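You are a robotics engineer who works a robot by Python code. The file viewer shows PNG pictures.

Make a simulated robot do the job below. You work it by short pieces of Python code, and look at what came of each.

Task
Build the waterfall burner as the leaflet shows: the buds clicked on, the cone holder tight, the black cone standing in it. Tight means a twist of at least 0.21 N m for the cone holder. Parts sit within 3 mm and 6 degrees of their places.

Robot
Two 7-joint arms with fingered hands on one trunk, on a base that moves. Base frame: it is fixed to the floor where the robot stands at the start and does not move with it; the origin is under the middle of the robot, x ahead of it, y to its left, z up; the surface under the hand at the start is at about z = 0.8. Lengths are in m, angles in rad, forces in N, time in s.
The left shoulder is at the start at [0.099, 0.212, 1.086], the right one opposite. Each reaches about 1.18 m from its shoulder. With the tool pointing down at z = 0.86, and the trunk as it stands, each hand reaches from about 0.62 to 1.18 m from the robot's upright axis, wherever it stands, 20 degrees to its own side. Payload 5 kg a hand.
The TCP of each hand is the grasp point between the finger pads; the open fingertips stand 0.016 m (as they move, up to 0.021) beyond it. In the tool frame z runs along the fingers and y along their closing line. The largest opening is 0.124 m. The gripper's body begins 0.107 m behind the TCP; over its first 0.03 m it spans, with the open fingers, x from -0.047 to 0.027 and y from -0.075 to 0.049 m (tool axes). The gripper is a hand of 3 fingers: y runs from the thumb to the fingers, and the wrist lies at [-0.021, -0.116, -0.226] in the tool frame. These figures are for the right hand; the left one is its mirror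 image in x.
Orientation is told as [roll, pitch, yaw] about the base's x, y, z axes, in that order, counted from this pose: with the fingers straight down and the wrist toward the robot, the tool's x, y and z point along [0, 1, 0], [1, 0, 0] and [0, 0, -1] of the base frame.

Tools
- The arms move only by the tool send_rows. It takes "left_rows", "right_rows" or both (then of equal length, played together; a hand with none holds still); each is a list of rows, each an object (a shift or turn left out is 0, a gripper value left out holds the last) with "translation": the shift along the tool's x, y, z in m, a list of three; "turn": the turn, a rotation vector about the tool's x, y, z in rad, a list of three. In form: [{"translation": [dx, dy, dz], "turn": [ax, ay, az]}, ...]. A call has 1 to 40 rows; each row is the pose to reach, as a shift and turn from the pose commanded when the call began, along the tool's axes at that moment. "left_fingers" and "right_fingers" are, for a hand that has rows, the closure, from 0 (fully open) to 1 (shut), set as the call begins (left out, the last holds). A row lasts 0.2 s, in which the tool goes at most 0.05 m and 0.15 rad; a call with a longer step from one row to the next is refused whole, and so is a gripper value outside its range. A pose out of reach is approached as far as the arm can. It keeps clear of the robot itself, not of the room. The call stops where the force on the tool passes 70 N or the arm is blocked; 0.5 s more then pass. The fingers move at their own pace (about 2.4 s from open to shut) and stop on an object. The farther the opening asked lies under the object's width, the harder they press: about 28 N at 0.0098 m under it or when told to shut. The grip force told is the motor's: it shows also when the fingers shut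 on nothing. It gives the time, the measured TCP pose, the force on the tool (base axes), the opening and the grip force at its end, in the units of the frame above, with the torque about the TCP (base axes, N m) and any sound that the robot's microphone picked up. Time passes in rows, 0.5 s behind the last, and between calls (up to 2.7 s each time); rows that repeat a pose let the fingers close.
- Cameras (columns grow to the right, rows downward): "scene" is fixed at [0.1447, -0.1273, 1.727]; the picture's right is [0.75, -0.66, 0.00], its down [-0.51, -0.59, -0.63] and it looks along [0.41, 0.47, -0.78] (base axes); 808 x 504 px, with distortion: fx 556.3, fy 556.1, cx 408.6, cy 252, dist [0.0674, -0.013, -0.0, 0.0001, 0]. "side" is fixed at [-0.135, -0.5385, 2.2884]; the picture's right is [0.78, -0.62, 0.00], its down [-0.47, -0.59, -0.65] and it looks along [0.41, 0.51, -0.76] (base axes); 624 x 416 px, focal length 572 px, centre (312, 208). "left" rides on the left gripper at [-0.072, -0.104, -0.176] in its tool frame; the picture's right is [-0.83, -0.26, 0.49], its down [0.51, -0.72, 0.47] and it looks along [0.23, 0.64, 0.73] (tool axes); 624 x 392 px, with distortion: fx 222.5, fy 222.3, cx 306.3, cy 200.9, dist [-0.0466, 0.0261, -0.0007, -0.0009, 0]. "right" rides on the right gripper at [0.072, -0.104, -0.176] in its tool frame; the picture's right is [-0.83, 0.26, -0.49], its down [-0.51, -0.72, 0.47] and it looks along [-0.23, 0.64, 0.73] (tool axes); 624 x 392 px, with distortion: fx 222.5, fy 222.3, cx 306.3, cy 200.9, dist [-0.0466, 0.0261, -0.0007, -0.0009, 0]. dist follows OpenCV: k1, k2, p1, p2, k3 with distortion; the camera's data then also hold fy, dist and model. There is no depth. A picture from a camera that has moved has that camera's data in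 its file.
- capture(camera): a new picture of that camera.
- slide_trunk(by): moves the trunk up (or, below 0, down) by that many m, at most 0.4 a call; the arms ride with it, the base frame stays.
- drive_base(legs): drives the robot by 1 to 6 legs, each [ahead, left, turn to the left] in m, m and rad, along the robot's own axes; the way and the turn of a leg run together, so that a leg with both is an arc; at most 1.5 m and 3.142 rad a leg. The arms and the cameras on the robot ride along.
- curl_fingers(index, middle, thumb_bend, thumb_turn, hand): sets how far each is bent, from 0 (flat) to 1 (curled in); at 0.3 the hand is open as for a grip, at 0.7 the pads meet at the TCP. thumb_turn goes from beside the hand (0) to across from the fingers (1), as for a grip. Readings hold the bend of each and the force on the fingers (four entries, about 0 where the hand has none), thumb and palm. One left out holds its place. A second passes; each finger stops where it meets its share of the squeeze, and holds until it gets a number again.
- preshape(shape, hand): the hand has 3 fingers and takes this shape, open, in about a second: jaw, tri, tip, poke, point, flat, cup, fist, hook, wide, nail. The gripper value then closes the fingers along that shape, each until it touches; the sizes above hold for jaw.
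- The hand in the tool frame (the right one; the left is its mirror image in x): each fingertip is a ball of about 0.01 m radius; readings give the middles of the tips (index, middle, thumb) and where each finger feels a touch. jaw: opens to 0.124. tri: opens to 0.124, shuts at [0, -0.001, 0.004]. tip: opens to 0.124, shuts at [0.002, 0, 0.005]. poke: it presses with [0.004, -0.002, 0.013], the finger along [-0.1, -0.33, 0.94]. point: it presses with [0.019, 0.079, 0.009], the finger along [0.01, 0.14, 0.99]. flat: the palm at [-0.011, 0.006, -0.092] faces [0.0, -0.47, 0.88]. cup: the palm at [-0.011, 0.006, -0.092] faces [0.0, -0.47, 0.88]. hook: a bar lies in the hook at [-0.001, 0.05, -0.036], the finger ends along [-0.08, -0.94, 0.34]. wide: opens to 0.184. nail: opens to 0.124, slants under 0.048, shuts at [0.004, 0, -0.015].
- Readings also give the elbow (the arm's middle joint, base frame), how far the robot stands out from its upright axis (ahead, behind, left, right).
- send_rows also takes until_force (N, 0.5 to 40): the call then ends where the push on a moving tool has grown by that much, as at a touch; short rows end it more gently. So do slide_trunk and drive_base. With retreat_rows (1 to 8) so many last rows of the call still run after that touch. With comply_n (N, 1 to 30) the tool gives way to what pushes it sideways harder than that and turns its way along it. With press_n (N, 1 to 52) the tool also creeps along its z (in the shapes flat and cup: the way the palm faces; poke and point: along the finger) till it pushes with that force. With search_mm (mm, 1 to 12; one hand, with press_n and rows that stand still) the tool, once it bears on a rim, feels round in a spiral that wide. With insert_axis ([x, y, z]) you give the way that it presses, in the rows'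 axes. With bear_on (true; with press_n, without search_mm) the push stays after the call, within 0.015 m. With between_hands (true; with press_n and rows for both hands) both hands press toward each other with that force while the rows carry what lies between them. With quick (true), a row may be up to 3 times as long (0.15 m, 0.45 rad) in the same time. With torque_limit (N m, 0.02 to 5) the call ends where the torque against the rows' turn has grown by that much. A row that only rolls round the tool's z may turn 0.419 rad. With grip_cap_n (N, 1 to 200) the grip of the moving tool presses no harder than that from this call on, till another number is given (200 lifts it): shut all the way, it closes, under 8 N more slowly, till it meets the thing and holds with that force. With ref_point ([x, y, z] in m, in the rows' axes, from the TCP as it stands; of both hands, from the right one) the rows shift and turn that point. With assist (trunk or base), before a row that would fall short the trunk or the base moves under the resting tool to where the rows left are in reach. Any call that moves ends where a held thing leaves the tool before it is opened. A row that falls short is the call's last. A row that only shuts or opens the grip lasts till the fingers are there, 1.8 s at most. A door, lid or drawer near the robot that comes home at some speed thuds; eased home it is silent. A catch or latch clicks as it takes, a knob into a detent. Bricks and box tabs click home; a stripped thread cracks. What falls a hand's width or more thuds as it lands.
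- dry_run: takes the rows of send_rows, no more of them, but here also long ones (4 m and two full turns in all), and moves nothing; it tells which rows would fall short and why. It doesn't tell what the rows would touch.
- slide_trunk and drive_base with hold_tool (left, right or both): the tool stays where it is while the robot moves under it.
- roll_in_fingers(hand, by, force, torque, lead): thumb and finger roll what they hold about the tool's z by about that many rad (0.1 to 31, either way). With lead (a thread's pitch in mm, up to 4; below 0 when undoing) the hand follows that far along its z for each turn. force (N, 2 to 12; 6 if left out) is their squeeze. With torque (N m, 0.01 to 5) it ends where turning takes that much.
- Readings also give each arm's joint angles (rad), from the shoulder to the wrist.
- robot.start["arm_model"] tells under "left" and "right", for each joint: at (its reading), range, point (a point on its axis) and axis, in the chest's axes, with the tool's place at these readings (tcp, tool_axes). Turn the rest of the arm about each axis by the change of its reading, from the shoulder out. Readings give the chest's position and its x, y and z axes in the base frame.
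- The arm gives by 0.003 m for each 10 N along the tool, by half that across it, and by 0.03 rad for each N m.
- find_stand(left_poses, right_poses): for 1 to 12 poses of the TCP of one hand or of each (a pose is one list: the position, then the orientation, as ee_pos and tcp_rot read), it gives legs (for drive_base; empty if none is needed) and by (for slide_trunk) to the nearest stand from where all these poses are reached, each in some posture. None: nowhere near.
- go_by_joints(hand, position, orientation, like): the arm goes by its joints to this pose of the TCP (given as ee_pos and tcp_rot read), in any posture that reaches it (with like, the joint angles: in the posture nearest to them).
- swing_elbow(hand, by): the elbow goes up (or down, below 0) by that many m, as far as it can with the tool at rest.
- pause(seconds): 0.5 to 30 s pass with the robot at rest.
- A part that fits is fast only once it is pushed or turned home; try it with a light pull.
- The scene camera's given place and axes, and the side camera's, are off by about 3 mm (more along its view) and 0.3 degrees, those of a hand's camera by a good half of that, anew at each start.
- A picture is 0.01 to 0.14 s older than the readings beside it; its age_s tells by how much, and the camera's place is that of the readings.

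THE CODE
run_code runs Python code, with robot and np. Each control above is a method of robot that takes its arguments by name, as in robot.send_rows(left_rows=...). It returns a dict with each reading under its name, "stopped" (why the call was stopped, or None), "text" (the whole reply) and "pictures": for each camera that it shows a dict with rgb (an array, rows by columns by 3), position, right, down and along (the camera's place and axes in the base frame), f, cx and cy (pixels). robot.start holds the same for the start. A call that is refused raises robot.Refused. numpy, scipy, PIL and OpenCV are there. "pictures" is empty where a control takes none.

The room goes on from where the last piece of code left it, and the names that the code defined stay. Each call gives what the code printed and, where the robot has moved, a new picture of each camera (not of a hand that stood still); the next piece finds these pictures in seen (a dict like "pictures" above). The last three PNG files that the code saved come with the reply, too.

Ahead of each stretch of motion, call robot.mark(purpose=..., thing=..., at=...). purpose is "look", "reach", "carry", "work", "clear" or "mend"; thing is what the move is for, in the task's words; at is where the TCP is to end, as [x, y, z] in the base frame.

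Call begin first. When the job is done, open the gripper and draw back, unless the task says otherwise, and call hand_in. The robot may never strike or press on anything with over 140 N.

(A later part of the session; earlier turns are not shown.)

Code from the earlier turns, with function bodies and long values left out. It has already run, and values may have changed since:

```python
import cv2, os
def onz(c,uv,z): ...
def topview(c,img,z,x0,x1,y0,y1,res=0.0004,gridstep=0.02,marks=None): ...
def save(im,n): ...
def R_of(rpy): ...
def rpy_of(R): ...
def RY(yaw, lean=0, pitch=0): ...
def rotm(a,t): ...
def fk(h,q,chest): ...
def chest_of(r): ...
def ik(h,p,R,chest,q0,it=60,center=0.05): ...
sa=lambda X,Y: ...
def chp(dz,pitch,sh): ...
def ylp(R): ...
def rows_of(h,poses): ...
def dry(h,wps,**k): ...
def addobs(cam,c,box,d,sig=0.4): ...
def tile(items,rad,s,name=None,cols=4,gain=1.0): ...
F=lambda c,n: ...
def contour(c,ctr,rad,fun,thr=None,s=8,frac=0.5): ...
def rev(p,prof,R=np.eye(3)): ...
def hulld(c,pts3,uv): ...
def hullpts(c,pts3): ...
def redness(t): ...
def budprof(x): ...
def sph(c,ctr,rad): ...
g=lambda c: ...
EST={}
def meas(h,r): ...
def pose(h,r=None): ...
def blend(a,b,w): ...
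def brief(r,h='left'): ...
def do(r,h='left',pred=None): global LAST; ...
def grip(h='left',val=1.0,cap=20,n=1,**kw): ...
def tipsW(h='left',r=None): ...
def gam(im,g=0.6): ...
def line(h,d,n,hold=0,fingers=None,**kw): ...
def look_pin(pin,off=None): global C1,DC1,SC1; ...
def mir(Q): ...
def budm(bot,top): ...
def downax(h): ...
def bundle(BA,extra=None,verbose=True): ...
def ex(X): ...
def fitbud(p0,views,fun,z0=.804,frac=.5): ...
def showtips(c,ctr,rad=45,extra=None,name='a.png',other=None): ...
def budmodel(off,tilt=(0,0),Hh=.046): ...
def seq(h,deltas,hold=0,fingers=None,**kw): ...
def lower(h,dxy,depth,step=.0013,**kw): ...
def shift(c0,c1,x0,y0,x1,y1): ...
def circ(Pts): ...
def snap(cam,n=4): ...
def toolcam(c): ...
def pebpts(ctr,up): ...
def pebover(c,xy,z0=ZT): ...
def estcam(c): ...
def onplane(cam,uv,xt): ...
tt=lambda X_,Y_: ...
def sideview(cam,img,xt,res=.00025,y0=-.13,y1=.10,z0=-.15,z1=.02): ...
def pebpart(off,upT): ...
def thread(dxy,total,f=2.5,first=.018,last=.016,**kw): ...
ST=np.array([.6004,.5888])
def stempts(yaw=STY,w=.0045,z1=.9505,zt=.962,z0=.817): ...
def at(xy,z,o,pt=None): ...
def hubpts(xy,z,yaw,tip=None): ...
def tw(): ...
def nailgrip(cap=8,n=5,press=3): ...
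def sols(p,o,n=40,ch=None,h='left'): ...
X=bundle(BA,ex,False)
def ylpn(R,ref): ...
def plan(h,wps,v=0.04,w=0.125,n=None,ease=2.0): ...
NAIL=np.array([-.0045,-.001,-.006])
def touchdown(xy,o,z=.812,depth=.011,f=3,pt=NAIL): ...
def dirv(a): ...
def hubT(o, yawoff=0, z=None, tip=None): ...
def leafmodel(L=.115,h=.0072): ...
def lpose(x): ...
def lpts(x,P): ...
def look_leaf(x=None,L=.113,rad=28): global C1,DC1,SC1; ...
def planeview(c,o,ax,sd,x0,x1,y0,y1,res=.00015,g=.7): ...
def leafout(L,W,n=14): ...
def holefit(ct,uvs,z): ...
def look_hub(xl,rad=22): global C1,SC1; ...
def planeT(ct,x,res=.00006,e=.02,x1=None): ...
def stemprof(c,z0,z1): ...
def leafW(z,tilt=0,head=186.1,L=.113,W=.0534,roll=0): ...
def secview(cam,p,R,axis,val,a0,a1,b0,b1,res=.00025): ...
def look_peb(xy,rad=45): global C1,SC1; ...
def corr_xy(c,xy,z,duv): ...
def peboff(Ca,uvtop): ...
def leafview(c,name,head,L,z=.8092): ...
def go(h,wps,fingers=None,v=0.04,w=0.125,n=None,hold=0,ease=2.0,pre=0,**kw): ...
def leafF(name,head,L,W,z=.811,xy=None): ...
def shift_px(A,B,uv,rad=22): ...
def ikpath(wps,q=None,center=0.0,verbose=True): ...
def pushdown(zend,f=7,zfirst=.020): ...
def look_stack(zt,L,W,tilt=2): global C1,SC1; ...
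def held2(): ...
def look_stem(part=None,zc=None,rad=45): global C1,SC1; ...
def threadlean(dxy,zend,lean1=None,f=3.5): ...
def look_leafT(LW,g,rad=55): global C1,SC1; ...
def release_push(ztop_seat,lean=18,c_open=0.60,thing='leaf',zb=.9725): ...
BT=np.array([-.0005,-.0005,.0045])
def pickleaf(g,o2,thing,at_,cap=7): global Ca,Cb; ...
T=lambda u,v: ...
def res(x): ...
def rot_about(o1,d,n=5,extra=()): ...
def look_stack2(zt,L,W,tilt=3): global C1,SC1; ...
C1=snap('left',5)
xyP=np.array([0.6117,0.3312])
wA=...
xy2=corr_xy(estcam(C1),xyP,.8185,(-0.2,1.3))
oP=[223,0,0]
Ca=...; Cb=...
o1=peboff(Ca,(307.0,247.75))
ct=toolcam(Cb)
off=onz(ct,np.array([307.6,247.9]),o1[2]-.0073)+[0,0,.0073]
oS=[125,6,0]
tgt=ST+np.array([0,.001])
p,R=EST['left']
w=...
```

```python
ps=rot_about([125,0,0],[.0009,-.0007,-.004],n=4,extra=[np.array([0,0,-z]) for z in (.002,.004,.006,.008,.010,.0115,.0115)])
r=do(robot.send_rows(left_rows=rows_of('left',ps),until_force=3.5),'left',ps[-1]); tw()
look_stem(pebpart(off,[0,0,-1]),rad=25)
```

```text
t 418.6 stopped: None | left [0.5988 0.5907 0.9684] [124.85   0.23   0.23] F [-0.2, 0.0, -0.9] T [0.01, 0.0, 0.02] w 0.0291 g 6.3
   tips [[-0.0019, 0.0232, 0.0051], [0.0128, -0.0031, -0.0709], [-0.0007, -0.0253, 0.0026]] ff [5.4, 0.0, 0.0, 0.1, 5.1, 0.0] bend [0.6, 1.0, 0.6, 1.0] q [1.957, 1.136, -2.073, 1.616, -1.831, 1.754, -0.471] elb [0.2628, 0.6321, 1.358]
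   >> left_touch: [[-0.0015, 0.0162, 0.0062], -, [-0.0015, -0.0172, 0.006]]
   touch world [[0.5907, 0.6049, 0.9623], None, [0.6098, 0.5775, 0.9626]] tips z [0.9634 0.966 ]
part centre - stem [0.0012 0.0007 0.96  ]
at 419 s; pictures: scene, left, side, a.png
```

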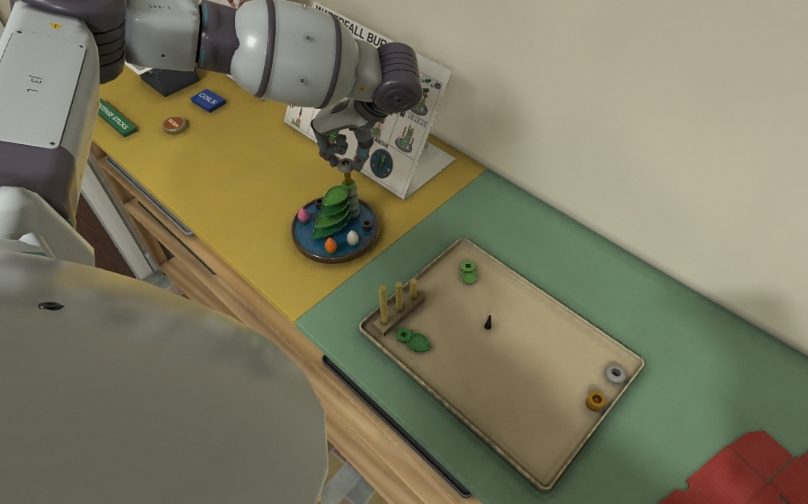

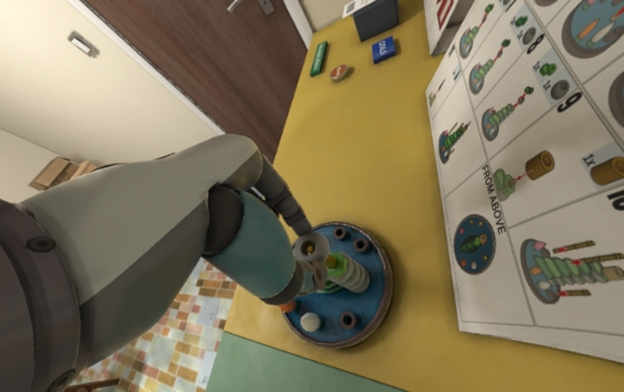

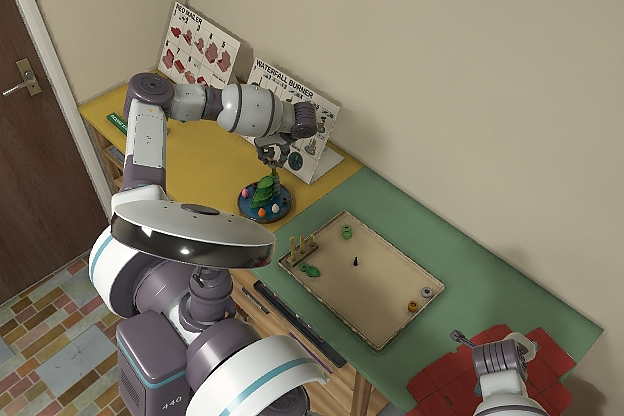

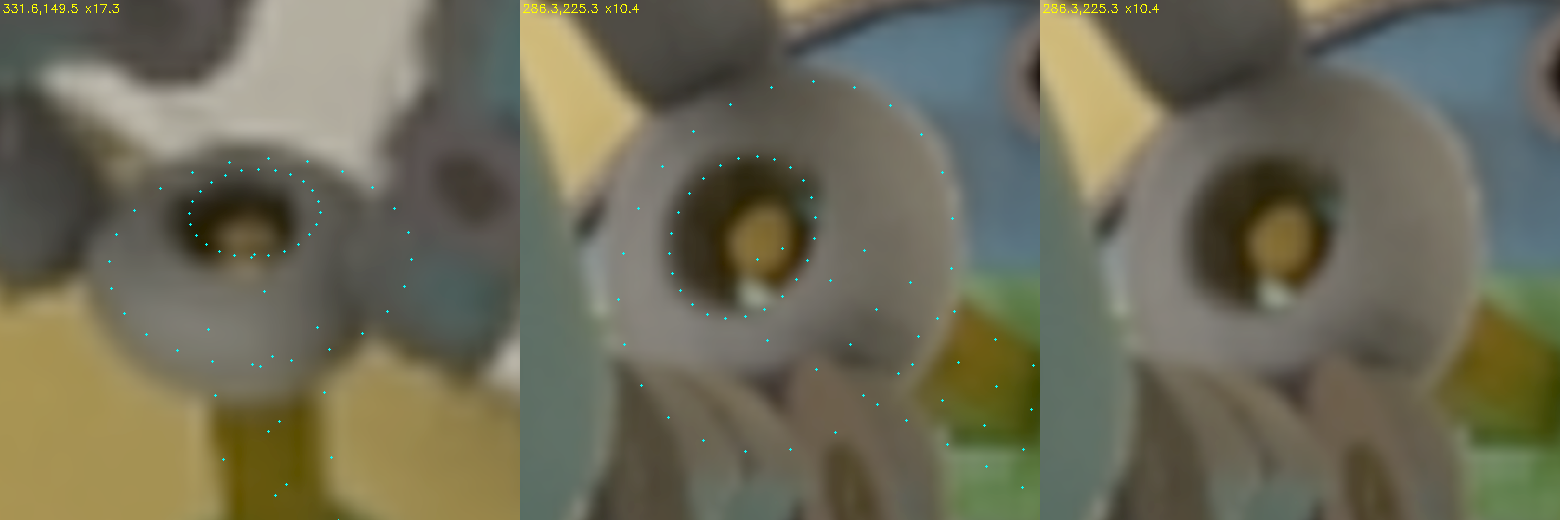

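```python
p,R=EST['left']; c0=p+R@off
zs=list(np.arange(1,7)*.001)+list(.006+np.arange(1,8)*.004)+list(.034+np.arange(1,9)*.0019)
r=seq('left',[[0,.0003,-z] for z in zs],until_force=3.5); tw(); p,R=EST['left']; print('centre',p+R@off)
look_stem(pebpart(off,[0,0,-1]),rad=40)
```

```text
t 423.2 stopped: stopped in row 21 (left hand): the force on the tool changed by as much as was asked; the commanded pose now lies on the row's line, as far along as the tool got | left [0.5993 0.59   0.9246] [124.85   0.23   0.23] F [-0.1, 0.6, 0.9] T [-0.04, -0.04, 0.02] w 0.0279 g 6.6
   tips [[-0.0023, 0.0228, 0.0053], [0.0128, -0.0031, -0.0709], [-0.0007, -0.0251, 0.004]] ff [5.5, 0.1, 0.0, 0.0, 5.8, 0.0] bend [0.6, 1.0, 0.61, 1.0] q [1.885, 1.112, -2.075, 1.58, -1.845, 1.689, -0.454] elb [0.2717, 0.6299, 1.3424]
   >> left_touch: [[-0.0018, 0.016, 0.0048], -, [-0.0011, -0.0169, 0.0058]]
   >> stopped in row 21 (left hand): the force on the tool changed by as much as was asked; the commanded pose now lies on the row's line, as far along as the tool got
   touch world [[0.5917, 0.6042, 0.9197], None, [0.6099, 0.5768, 0.9189]] tips z [0.9192 0.9207]
centre [0.6022 0.5887 0.916 ]
part centre - stem [ 0.0018 -0.0001  0.916 ]
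at 423 s; pictures: scene, left, side, a.png
```

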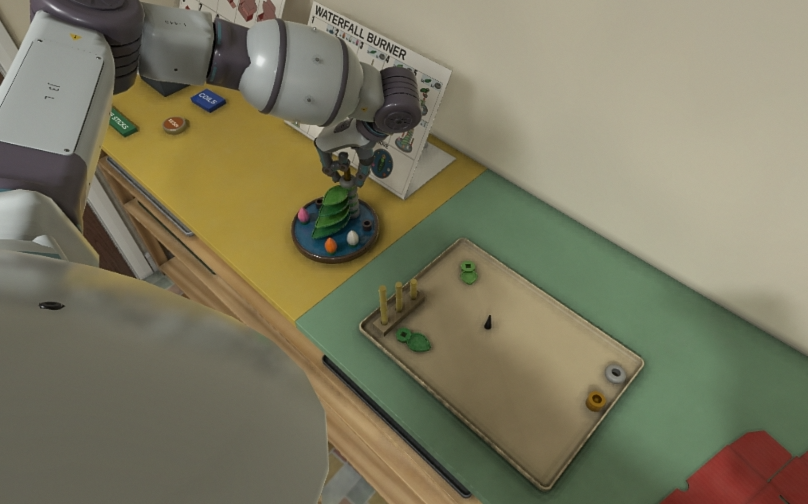

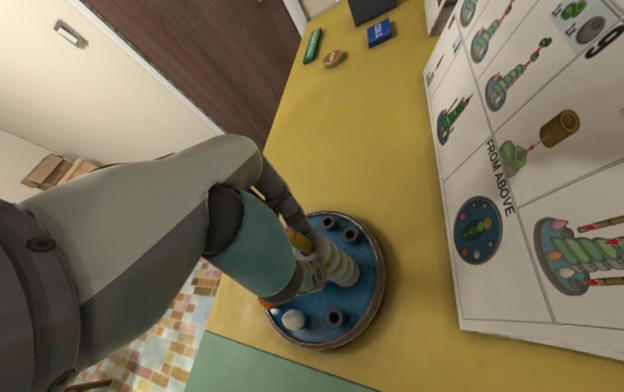

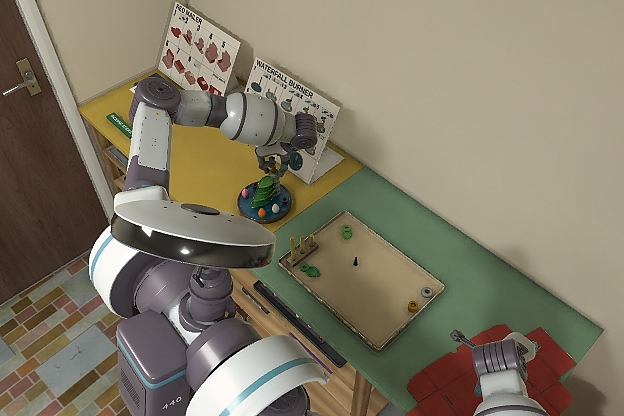

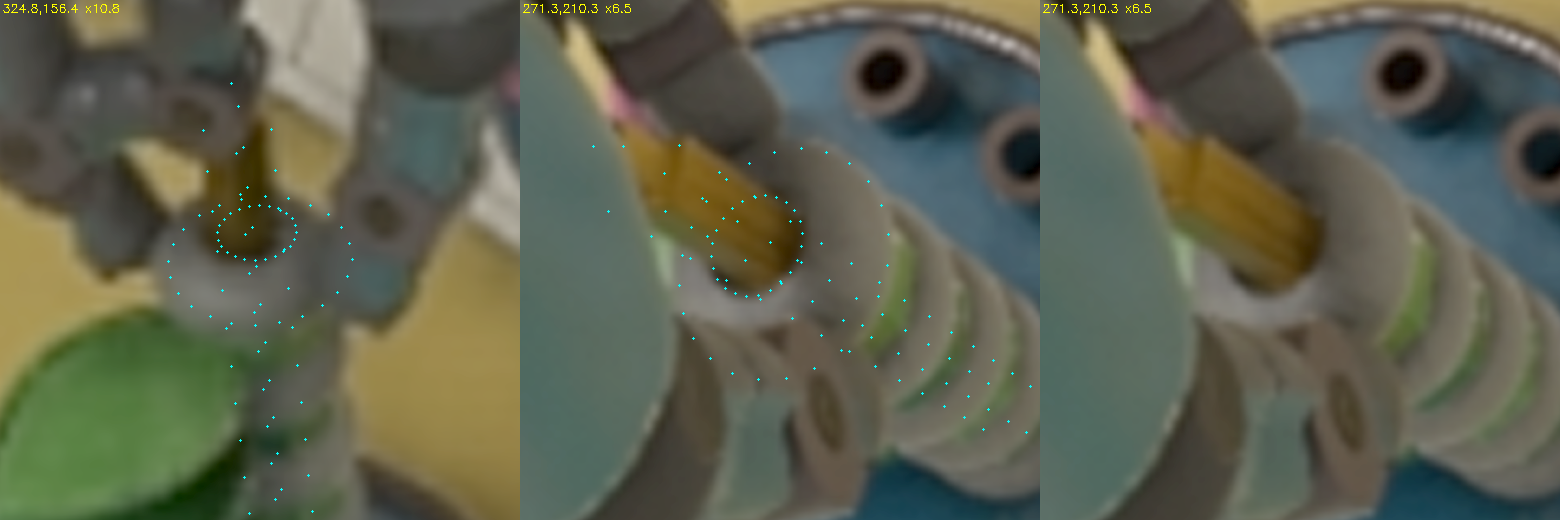

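```python
HP=np.array([-.001,-.001,.0105])   # tip-shape point that meets the hub's top edge
h5=286.2; g5=np.array([.4895,.2844])+dirv(h5)*.0015; o5=[h5-90,10,-1.5]
p,R=EST['left']
wA=[(p+[0,0,.04],[125,0,0]),(np.array([.598,.586,.992]),[127,1,0])]
wB=[(np.array([.575,.50,.998]),[150,4,-.5]),(np.array([.515,.325,.98]),[190,9,-1.5]),(at(g5+dirv(h5)*.008,.925,o5,HP),o5),(at(g5,.83,o5,HP),o5)]
ikpath([('a',p_,o_) for p_,o_ in wA+wB]+[('h',at(g5,.81,o5,HP),o5)])
Rr=RY(*o5); pp=at(g5,.811,o5,HP)
for n,t in (('long',[.4768,.3244,.928]),('med',[.517,.3288,.900]),('short',[.5563,.3322,.871])): print(n,Rr.T@(np.array(t)-pp))
```

```text
a err 0.0000 margin 0.25 [ 1.94  1.13 -2.06  1.61 -1.83  1.76 -0.47] elbow [0.26 0.63 1.35]
a err 0.0000 margin 0.20 [ 1.98  1.15 -2.05  1.64 -1.82  1.81 -0.44] elbow [0.26 0.63 1.36]
a err 0.0000 margin 0.10 [ 1.94  1.07 -1.99  1.68 -1.56  1.91  0.1 ] elbow [0.29 0.62 1.36]
a err 0.0000 margin 0.10 [ 1.84  0.95 -1.92  1.78 -1.14  1.73  1.03] elbow [0.34 0.58 1.34]
a err 0.0000 margin 0.28 [ 1.78  0.89 -1.93  1.81 -1.13  1.6   1.19] elbow [0.36 0.56 1.32]
a err 0.0000 margin 0.42 [ 1.66  0.84 -1.97  1.71 -1.2   1.5   1.12] elbow [0.37 0.55 1.27]
h err 0.0000 margin 0.51 [ 1.63  0.83 -1.98  1.68 -1.22  1.48  1.1 ] elbow [0.37 0.54 1.26]
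long [-0.0641  0.0029 -0.0971]
med [-0.0524 -0.0377 -0.0718]
short [-0.0397 -0.077  -0.0456]
at 423 s; pictures: none, as the robot has not moved
```

```python
robot.mark(purpose='clear',thing='pebble 5',at=[.598,.586,.992])
r=go('left',wA,fingers=0.66,v=.018,ease=1.5,pre=2)
robot.mark(purpose='reach',thing='leaf 5',at=at(g5,.811,o5,HP).round(4).tolist())
r=go('left',wB,fingers=0.71,v=.035,w=.125,ease=2.5,hold=1)
print(tipsW())
LW=leafF('L5',h5,.057,.036)
look_leafT(LW,g5,rad=45)
```

```text
t 426.1 stopped: None | left [0.5963 0.5863 0.993 ] [127.02   1.15  -0.06] F [-0.2, 0.2, 0.4] T [0.01, 0.02, 0.0] w 0.0411 g 0.0
   tips [[-0.0008, 0.0307, 0.0052], [0.013, -0.0044, -0.0579], [-0.0003, -0.0319, 0.0043]] ff [0.0, 0.0, 0.0, 0.0, 0.1, 0.0] bend [0.55, 0.93, 0.57, 1.0] q [1.963, 1.15, -2.028, 1.639, -1.827, 1.817, -0.435] elb [0.2595, 0.6362, 1.3602]
t 429.9 stopped: None | left [0.4886 0.2808 0.8397] [-163.83    9.91   -1.45] F [0.7, -0.1, -0.7] T [-0.02, 0.02, -0.02] w 0.0353 g 0.1
   tips [[-0.0009, 0.0265, 0.0047], [0.0125, -0.0038, -0.0567], [0.0007, -0.0291, 0.0036]] ff [0.1, 0.0, 0.0, 0.0, 0.0, 0.0] bend [0.58, 0.93, 0.59, 1.0] q [1.646, 0.845, -1.96, 1.705, -1.21, 1.504, 1.114] elb [0.3671, 0.5476, 1.2706]
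[[0.4633 0.2745 0.8361]
 [0.5005 0.2607 0.8935]
 [0.5171 0.2886 0.8355]]
at 430 s; pictures: scene, left, side, a.png
```

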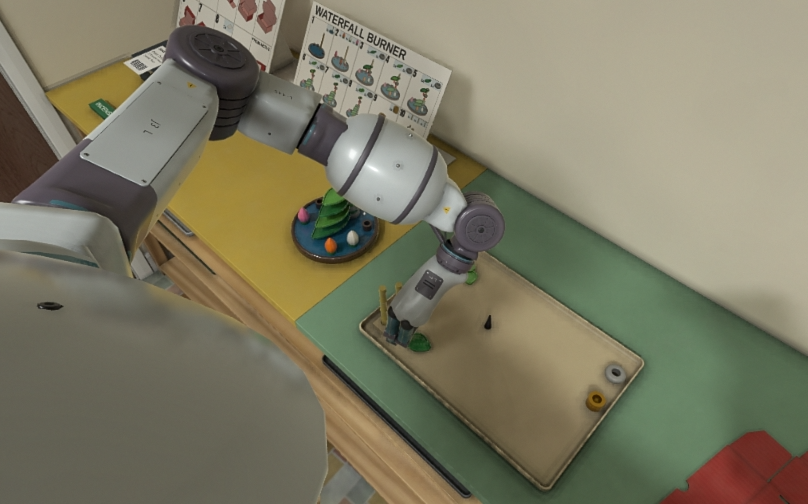

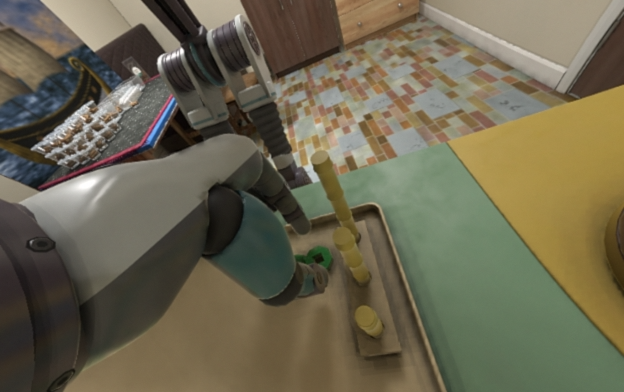

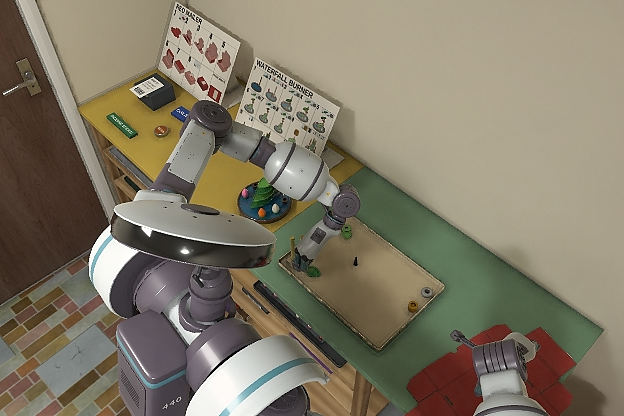

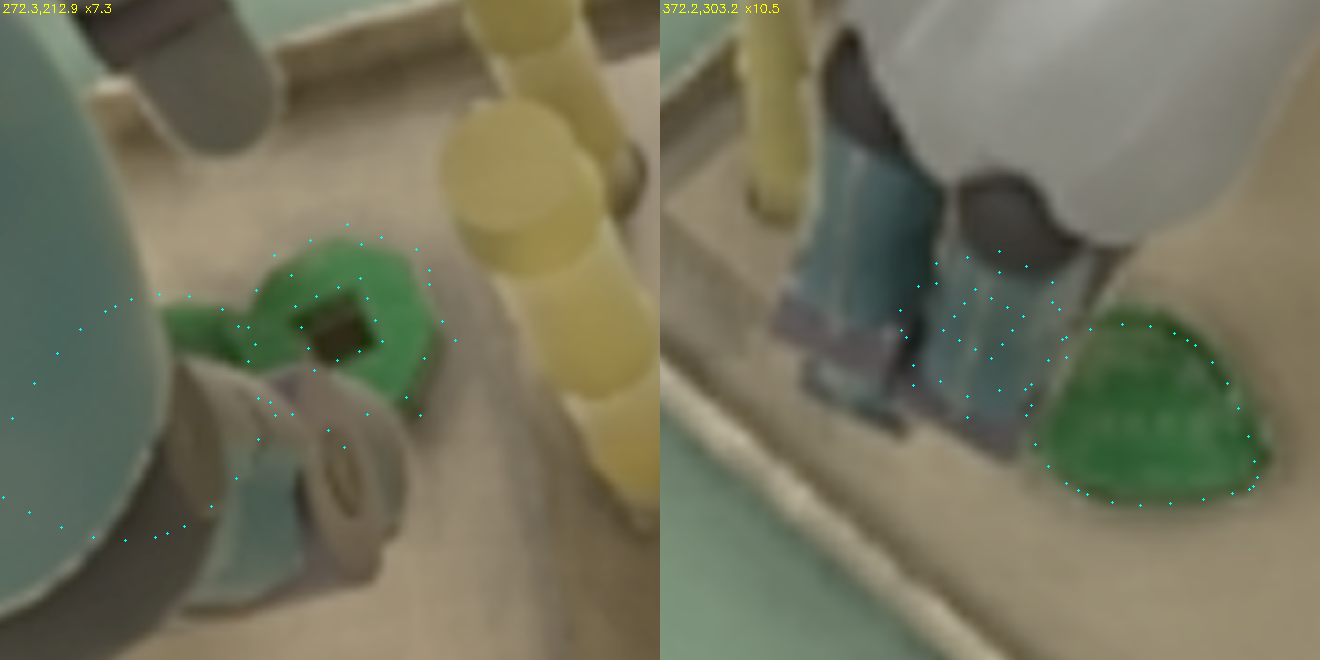

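```python
cl=estcam(C1)
im=leafview(cl,'L5',286.2,.02,z=.811); im=cv2.resize(im,None,fx=2,fy=2,interpolation=cv2.INTER_CUBIC)
save(im,'a.png')
uv=np.array([[291,319],[354,288],[378,346]])/7.333+[272.3,212.9]
P=onz(cl,uv,.811); print(P, (P[0]+P[2])/2, np.degrees(np.arctan2(*(P[0]-P[1])[[1,0]])), np.degrees(np.arctan2(*(P[1]-P[2])[[1,0]])))
```

```text
[[0.4879 0.2775 0.811 ]
 [0.4845 0.287  0.811 ]
 [0.4936 0.2902 0.811 ]] [0.4907 0.2839 0.811 ] -70.41966976585339 -160.30228313985498
at 430 s; pictures: a.png
```

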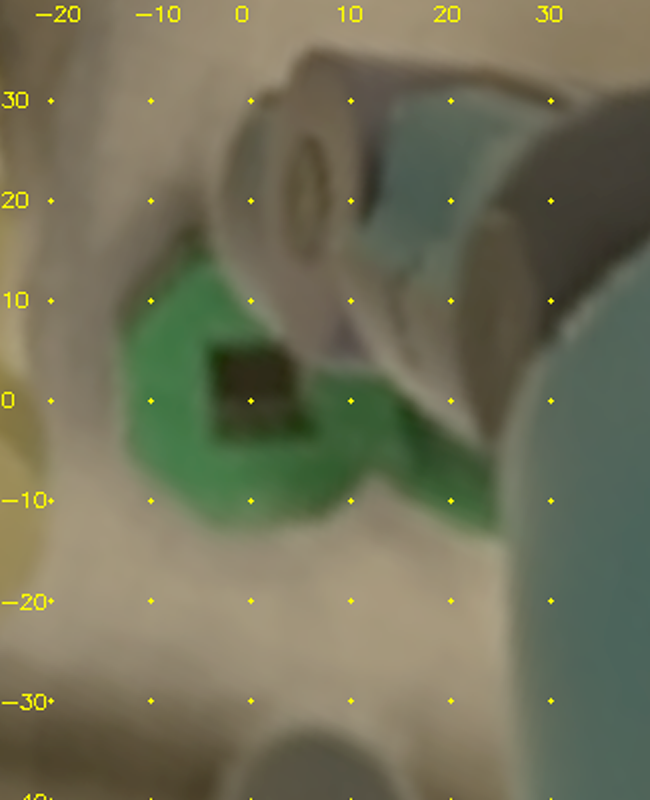

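```python
h5=288.3; X['L5'][:2]=[.4907,.2839]
g5=np.array([.4907,.2839])+dirv(h5)*.0012+[.0007,.0006]; o5=[h5-90,10,-1.5]
r=touchdown(g5,o5,z=.817,depth=.0115,pt=HP)
p,R=EST['left']; print('HP',p+R@HP)
if (p+R@HP)[2]<.8125:
    r=nailgrip(10,6,4)
    Ca=snap('left',5)
    if held2():
        robot.mark(purpose='carry',thing='leaf 5',at=[.6004,.5888,.94])
        r=seq('left',[[0,0,d_] for d_ in (.001,.0025,.0045,.007,.010,.014,.018)],hold=1); tw()
    Cb=snap('left',6); SC1=snap('scene',8)
    p,R=EST['left']
    save(gam(tile([(toolcam(Ca),HP,None,30),(toolcam(Cb),HP,None,30),(F(SC1,'scene'),p+R@HP+np.r_[dirv(h5),0]*.015,None,30)],30,8,None,cols=3),.7),'a.png')
```

```text
t 432.4 stopped: stopped in row 10 (left hand): the force on the tool changed by as much as was asked; the commanded pose now lies on the row's line, as far along as the tool got | left [0.4929 0.2796 0.8223] [-161.55    9.91   -1.51] F [0.1, -0.4, 0.7] T [0.0, -0.03, 0.03] w 0.035 g 0.0
   tips [[-0.0009, 0.0265, 0.0047], [0.0125, -0.0038, -0.0567], [0.0007, -0.0291, 0.0036]] ff [0.0, 0.1, 0.0, 0.1, 0.4, 0.1] bend [0.58, 0.93, 0.59, 1.0] q [1.616, 0.833, -1.955, 1.665, -1.208, 1.478, 1.117] elb [0.3676, 0.5431, 1.2588]
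   >> left_touch: [-, -, [0.0076, -0.0318, 0.0159]]
   >> stopped in row 10 (left hand): the force on the tool changed by as much as was asked; the commanded pose now lies on the row's line, as far along as the tool got
   touch world [None, None, [0.5241, 0.2852, 0.8045]] tips z [0.8185 0.8179]
HP [0.4927 0.2825 0.8121]
t 434.9 stopped: None | left [0.493  0.2806 0.8216] [-161.74   10.02   -1.63] F [-0.9, 0.7, 3.2] T [0.01, 0.01, 0.0] w 0.0165 g 5.2
   tips [[-0.0025, 0.0199, 0.0056], [0.0119, -0.004, -0.0639], [0.0, -0.0207, 0.0042]] ff [4.4, 0.0, 0.0, 0.0, 4.2, 0.0] bend [0.63, 0.97, 0.64, 1.0] q [1.616, 0.833, -1.953, 1.665, -1.208, 1.482, 1.117] elb [0.3676, 0.5431, 1.2588]
   >> left_mean force: [0.13, -0.06, 4.55]
   >> left_touch: [[-0.0006, 0.0144, 0.0117], -, [0.0016, -0.0134, 0.0094]]
   touch world [[0.4782, 0.2784, 0.8106], None, [0.5054, 0.2848, 0.8117]] tips z [0.8171 0.8169]
t 436.6 stopped: None | left [0.4931 0.2815 0.8384] [-161.61    9.97   -1.51] F [-1.3, -0.3, -0.8] T [-0.01, 0.0, -0.02] w 0.0123 g 4.2
   tips [[-0.0023, 0.0124, 0.0043], [0.0123, -0.0028, -0.0678], [0.0001, -0.0128, 0.0019]] ff [0.6, 0.0, 0.0, 0.0, 0.7, 0.1] bend [0.69, 0.99, 0.66, 1.0] q [1.634, 0.846, -1.944, 1.689, -1.201, 1.497, 1.131] elb [0.3655, 0.5493, 1.2713]
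   >> left_touch: [[0.002, 0.0124, 0.0143], -, [0.0043, -0.0147, 0.0142]]
   touch world [[0.4808, 0.2775, 0.8249], None, [0.5072, 0.2839, 0.8239]] tips z [0.8355 0.8368]
at 437 s; pictures: scene, left, side, a.png
```

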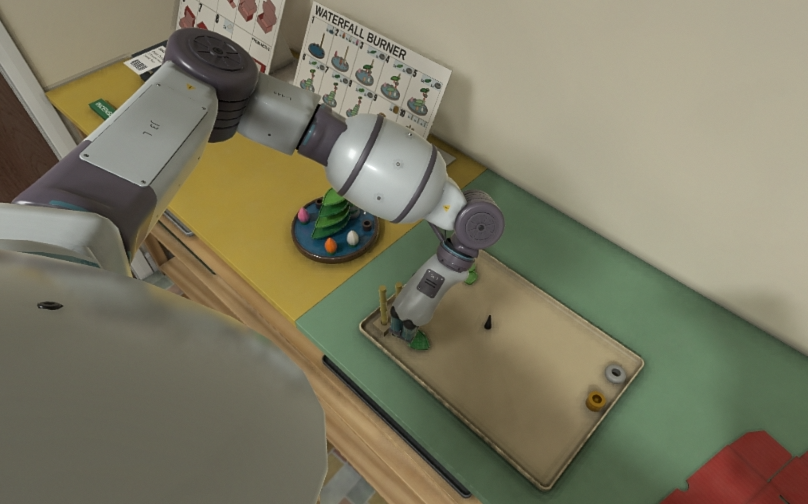

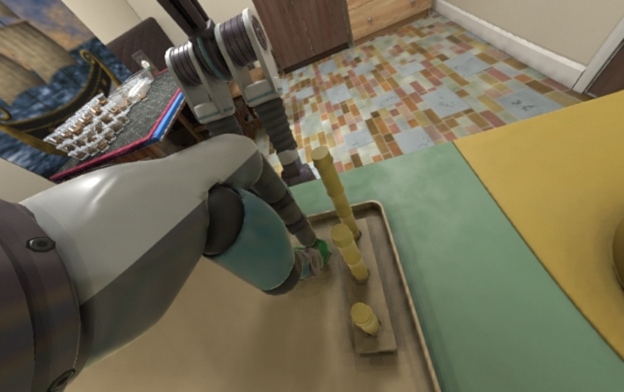

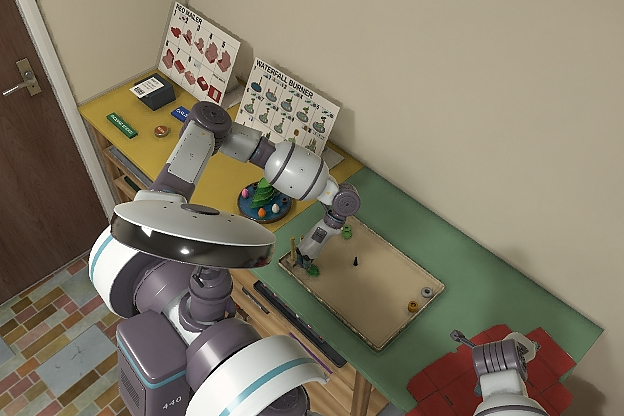

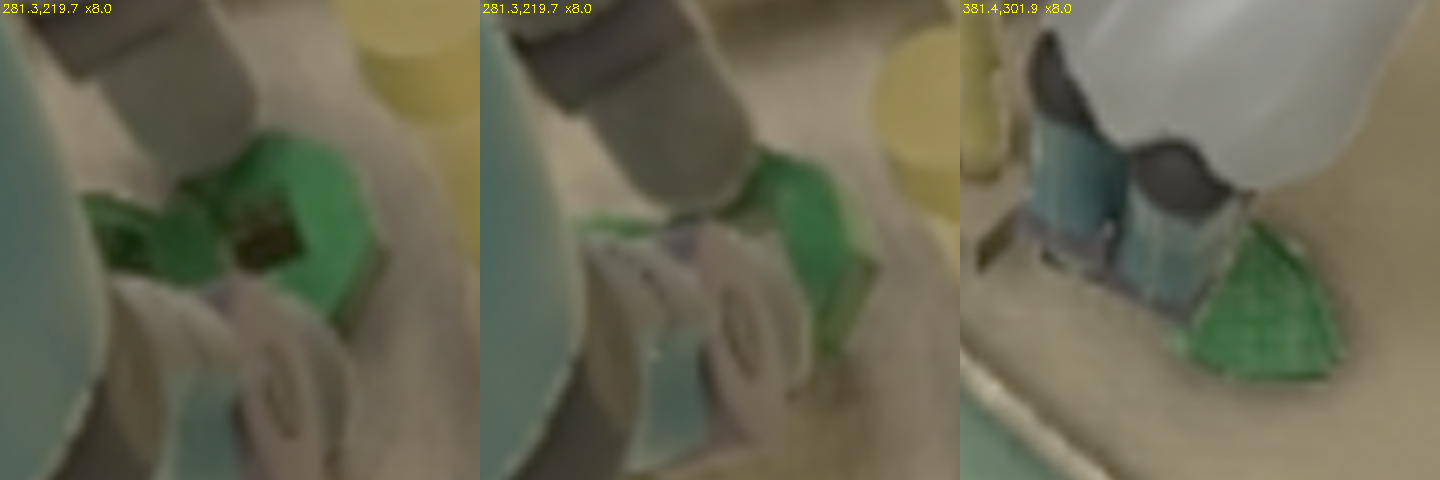

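```python
p,R=EST['left']
robot.mark(purpose='mend',thing='leaf 5',at=(p+[.022,-.018,-.012]).round(4).tolist())
ds=[[.022*k,-.018*k,-z] for k,z in zip((.06,.2,.4,.6,.8,.94,1,1,1,1,1),(.0005,.0015,.003,.0045,.006,.0075,.009,.0103,.0115,.0125,.0133))]
r=seq('left',ds,until_force=3); tw()
C1=snap('left',5); SC1=snap('scene',8); p,R=EST['left']
save(gam(tile([(toolcam(C1),HP,None,45),(F(SC1,'scene'),p+R@HP+np.r_[dirv(h5),0]*.015,None,45)],45,7,None,cols=3),.7),'a.png')
```

```text
t 438.5 stopped: stopped in row 7 (left hand): the held thing left the tool; the commanded pose is now the measured one | left [0.5111 0.2643 0.8312] [-161.86    9.85   -1.69] F [1.1, -1.2, -0.4] T [-0.01, 0.01, 0.01] w 0.0044 g 0.0
   tips [[-0.0029, 0.0105, 0.0047], [0.0137, -0.004, -0.0569], [-0.0004, -0.0116, 0.0029]] ff [0.0, 0.0, 0.0, 0.0, 0.0, 0.0] bend [0.68, 0.93, 0.68, 1.0] q [1.621, 0.796, -1.932, 1.63, -1.19, 1.503, 1.124] elb [0.3847, 0.5295, 1.2588]
   >> stopped in row 7 (left hand): the held thing left the tool; the commanded pose is now the measured one
   touch world [] tips z [0.8274 0.8281]
at 439 s; pictures: scene, left, side, a.png
```

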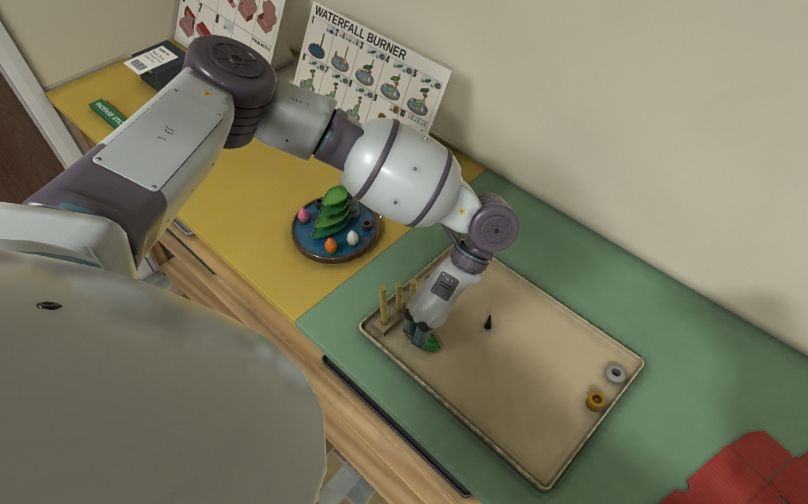

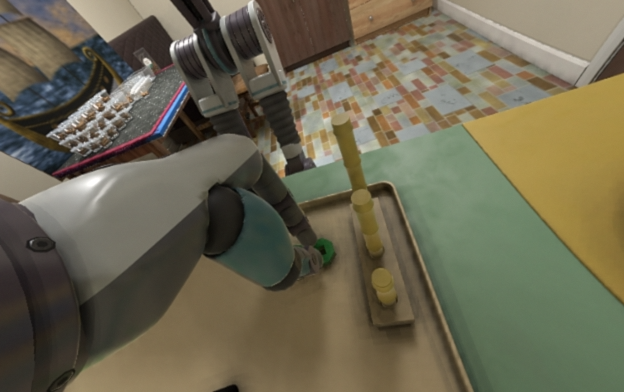

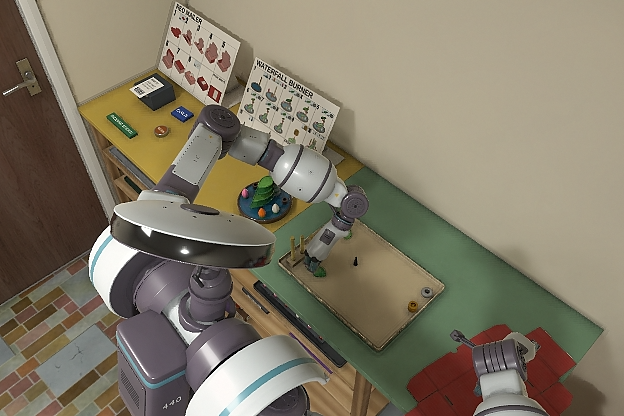

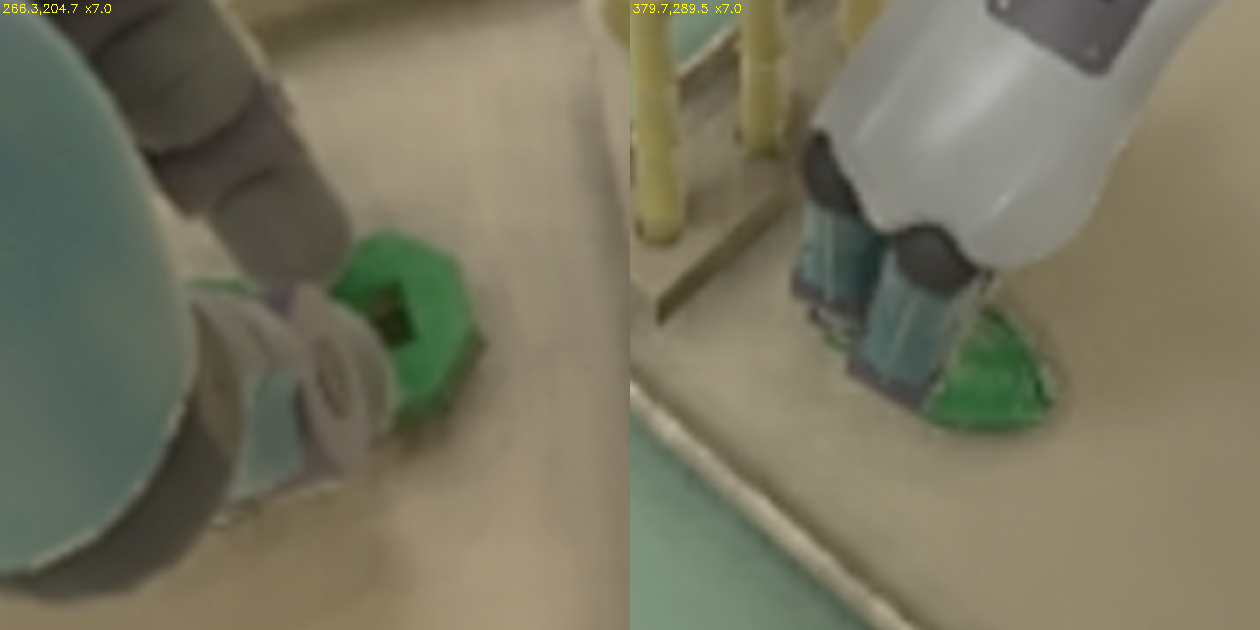

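```python
cl=estcam(C1); uv=np.array([[398,281],[417,338]])/7+[266.3,204.7]; P=onz(cl,uv,.811); print(P)
e=P[1]-P[0]; h5=np.degrees(np.arctan2(e[1],e[0]))-90+360; print(h5)
hub=P.mean(0)[:2]+dirv(h5)*.005; print(hub); X['L5'][:2]=hub
o5=[h5-90,0,-1]; g5=hub+dirv(h5)*.001
robot.mark(purpose='mend',thing='leaf 5',at=at(g5,.804,o5,NAIL).round(4).tolist())
r=go('left',[(at(g5,.852,o5,NAIL),o5)],v=.008,w=.06,ease=1)
r=do(robot.preshape(shape='nail',hand='left'))
r=go('left',[(at(g5,.826,o5,NAIL),o5)],fingers=0.71,v=.005,pre=3,ease=1.5,hold=1)
print(tipsW())
look_leafT(leafF('L5',h5,.057,.037),g5,rad=45)
```

```text
[[0.5023 0.2761 0.811 ]
 [0.5114 0.2789 0.811 ]]
287.23367285964895
[0.5084 0.2727]
t 439.8 stopped: None | left [0.5094 0.2672 0.8474] [-162.78   -0.11   -1.03] F [0.6, -0.7, 0.1] T [0.01, -0.03, 0.02] w 0.0001 g 9.0
   tips [[-0.0038, 0.0056, 0.0055], [0.013, -0.0037, -0.0694], [0.0001, -0.0086, 0.0028]] ff [0.0, 0.1, 0.0, 0.1, 0.0, 0.1] bend [0.68, 1.0, 0.7, 1.0] q [1.614, 0.895, -1.88, 1.7, -1.169, 1.443, 0.995] elb [0.3499, 0.5627, 1.2684]
t 440.8 stopped: None | left [0.5093 0.2672 0.8473] [-162.78   -0.11   -1.03] F [-0.1, -0.4, 0.7] T [0.02, -0.02, 0.02] w 0.111 g 0.0
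   tips [[0.0008, 0.0677, 0.0041], [0.0138, -0.0052, -0.0574], [-0.0001, -0.0692, 0.0029]] ff [0.0, 0.0, 0.0, 0.0, 0.0, 0.0] bend [0.32, 0.93, 0.34, 0.98] q [1.614, 0.895, -1.88, 1.7, -1.169, 1.443, 0.995] elb [0.3502, 0.5648, 1.2637]
t 444.7 stopped: None | left [0.5091 0.2674 0.819 ] [-162.78   -0.11   -1.03] F [0.5, 0.0, -0.4] T [0.01, -0.04, -0.03] w 0.0369 g 0.0
   tips [[-0.0044, 0.0282, -0.0152], [0.0133, -0.0038, -0.0561], [-0.0023, -0.0285, -0.0171]] ff [0.0, 0.0, 0.0, 0.0, 0.0, 0.1] bend [0.7, 0.93, 0.5, 1.0] q [1.576, 0.874, -1.885, 1.663, -1.187, 1.417, 0.972] elb [0.3523, 0.5568, 1.2549]
[[0.481  0.2632 0.8352]
 [0.5175 0.256  0.8755]
 [0.5358 0.278  0.8361]]
at 445 s; pictures: scene, left, side, a.png
```

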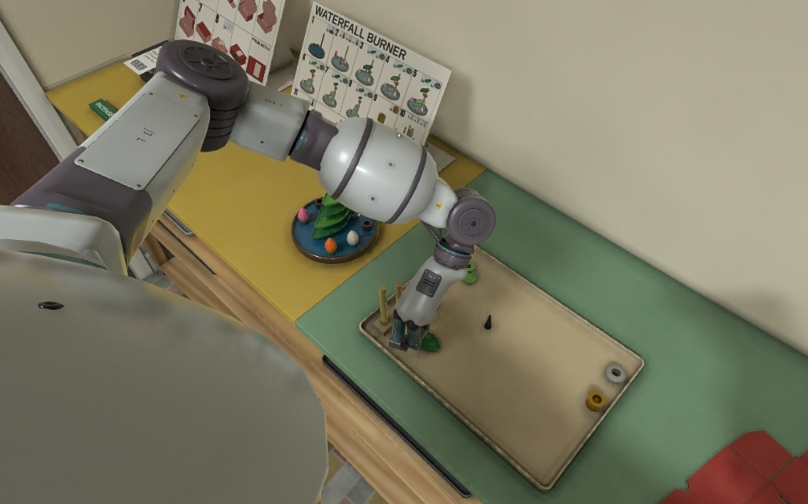

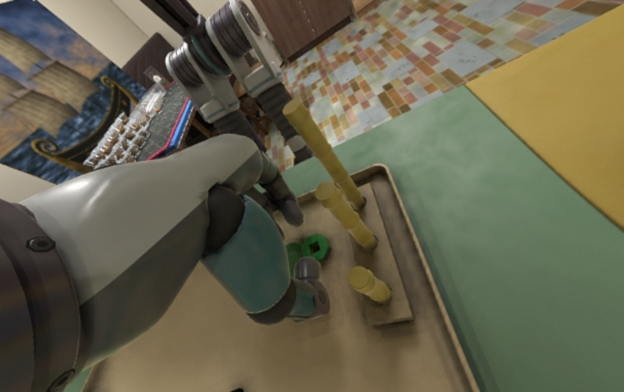

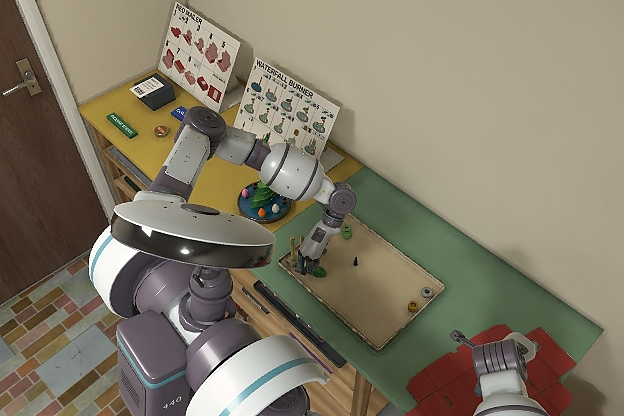

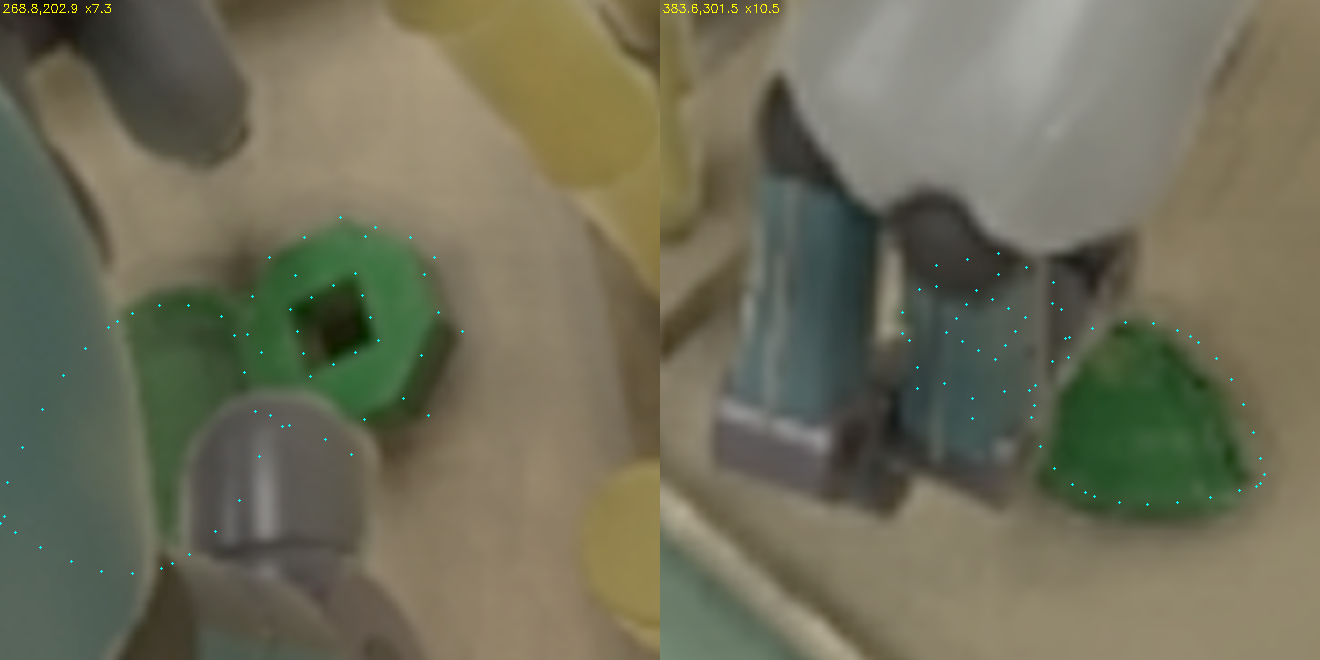

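```python
cl=estcam(C1); uv=np.array([[290,311],[355,277],[376,338],[311,371]])/7.333+[268.8,202.9]
hc,a=holefit(cl,uv,.811); h5=270+a; print(h5)
h5=(h5+286)/2; o5=[h5-90,0,-1]; g5=hc[:2]+dirv(h5)*.0008
pickleaf(g5,o5,'leaf 5',[.6004,.5888,.925],cap=8)
SC1=snap('scene',8); p,R=EST['left']; c_=np.array([-.004,0,-.009])
save(gam(tile([(toolcam(Ca),c_,None,30),(toolcam(Cb),c_,None,30),(F(SC1,'scene'),p+R@c_+np.r_[dirv(h5),0]*.015,None,30)],30,8,None,cols=3),.7),'a.png')
```

```text
hole [0.5084 0.2727 0.811 ] yaw 17.1 side [0.01   0.0096 0.0099 0.0094]
287.14577064183504
t 447.2 stopped: stopped in row 9 (left hand): the force on the tool changed by as much as was asked; the commanded pose now lies on the row's line, as far along as the tool got | left [0.5063 0.2686 0.7998] [-163.47    0.29   -0.97] F [-0.5, -0.2, 1.4] T [-0.03, 0.04, -0.01] w 0.0365 g 0.1
   tips [[-0.0044, 0.0282, -0.0152], [0.0133, -0.0038, -0.0561], [-0.0023, -0.0285, -0.0171]] ff [1.6, 0.0, 0.0, 0.1, 0.0, 0.0] bend [0.7, 0.93, 0.5, 1.0] q [1.55, 0.857, -1.89, 1.635, -1.204, 1.408, 0.955] elb [0.3535, 0.5539, 1.2431]
   >> left_touch: [[-0.0091, 0.0234, -0.0041], -, -]
   >> stopped in row 9 (left hand): the force on the tool changed by as much as was asked; the commanded pose now lies on the row's line, as far along as the tool got
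   touch world [[0.4814, 0.2707, 0.8043], None, None] tips z [0.8155 0.8164]
t 449.9 stopped: None | left [0.5076 0.2675 0.7989] [-163.47    0.29   -0.92] F [-0.3, 0.8, 4.0] T [-0.01, 0.02, 0.03] w 0.0228 g 7.8
   tips [[-0.0054, 0.0208, -0.0151], [0.0131, -0.0031, -0.0709], [-0.0036, -0.0228, -0.0166]] ff [9.2, 0.0, 0.1, 0.1, 7.8, 0.0] bend [0.73, 1.0, 0.5, 1.0] q [1.548, 0.855, -1.888, 1.634, -1.206, 1.407, 0.955] elb [0.3544, 0.5495, 1.2431]
   >> left_mean force: [-0.16, 0.21, 5.17]
   >> left_touch: [[-0.0055, 0.0129, -0.011], -, [-0.0032, -0.0148, -0.014]]
   touch world [[0.4939, 0.2691, 0.8101], None, [0.5211, 0.2748, 0.8127]] tips z [0.8144 0.8152]
t 451.8 stopped: None | left [0.5064 0.2688 0.8147] [-163.58    0.29   -0.92] F [0.2, 0.2, -0.6] T [0.01, 0.02, -0.02] w 0.02 g 7.7
   tips [[-0.0046, 0.0192, -0.0145], [0.0131, -0.0031, -0.0709], [-0.0029, -0.0225, -0.016]] ff [5.8, 0.0, 0.0, 0.0, 6.4, 0.1] bend [0.73, 1.0, 0.5, 1.0] q [1.566, 0.869, -1.88, 1.656, -1.201, 1.424, 0.967] elb [0.3533, 0.5554, 1.2503]
   >> left_touch: [[-0.0018, 0.0115, -0.0078], -, [-0.0009, -0.016, -0.0076]]
   touch world [[0.4956, 0.2666, 0.8233], None, [0.5222, 0.2735, 0.8226]] tips z [0.8301 0.831 ]
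at 452 s; pictures: scene, left, side, a.png
```

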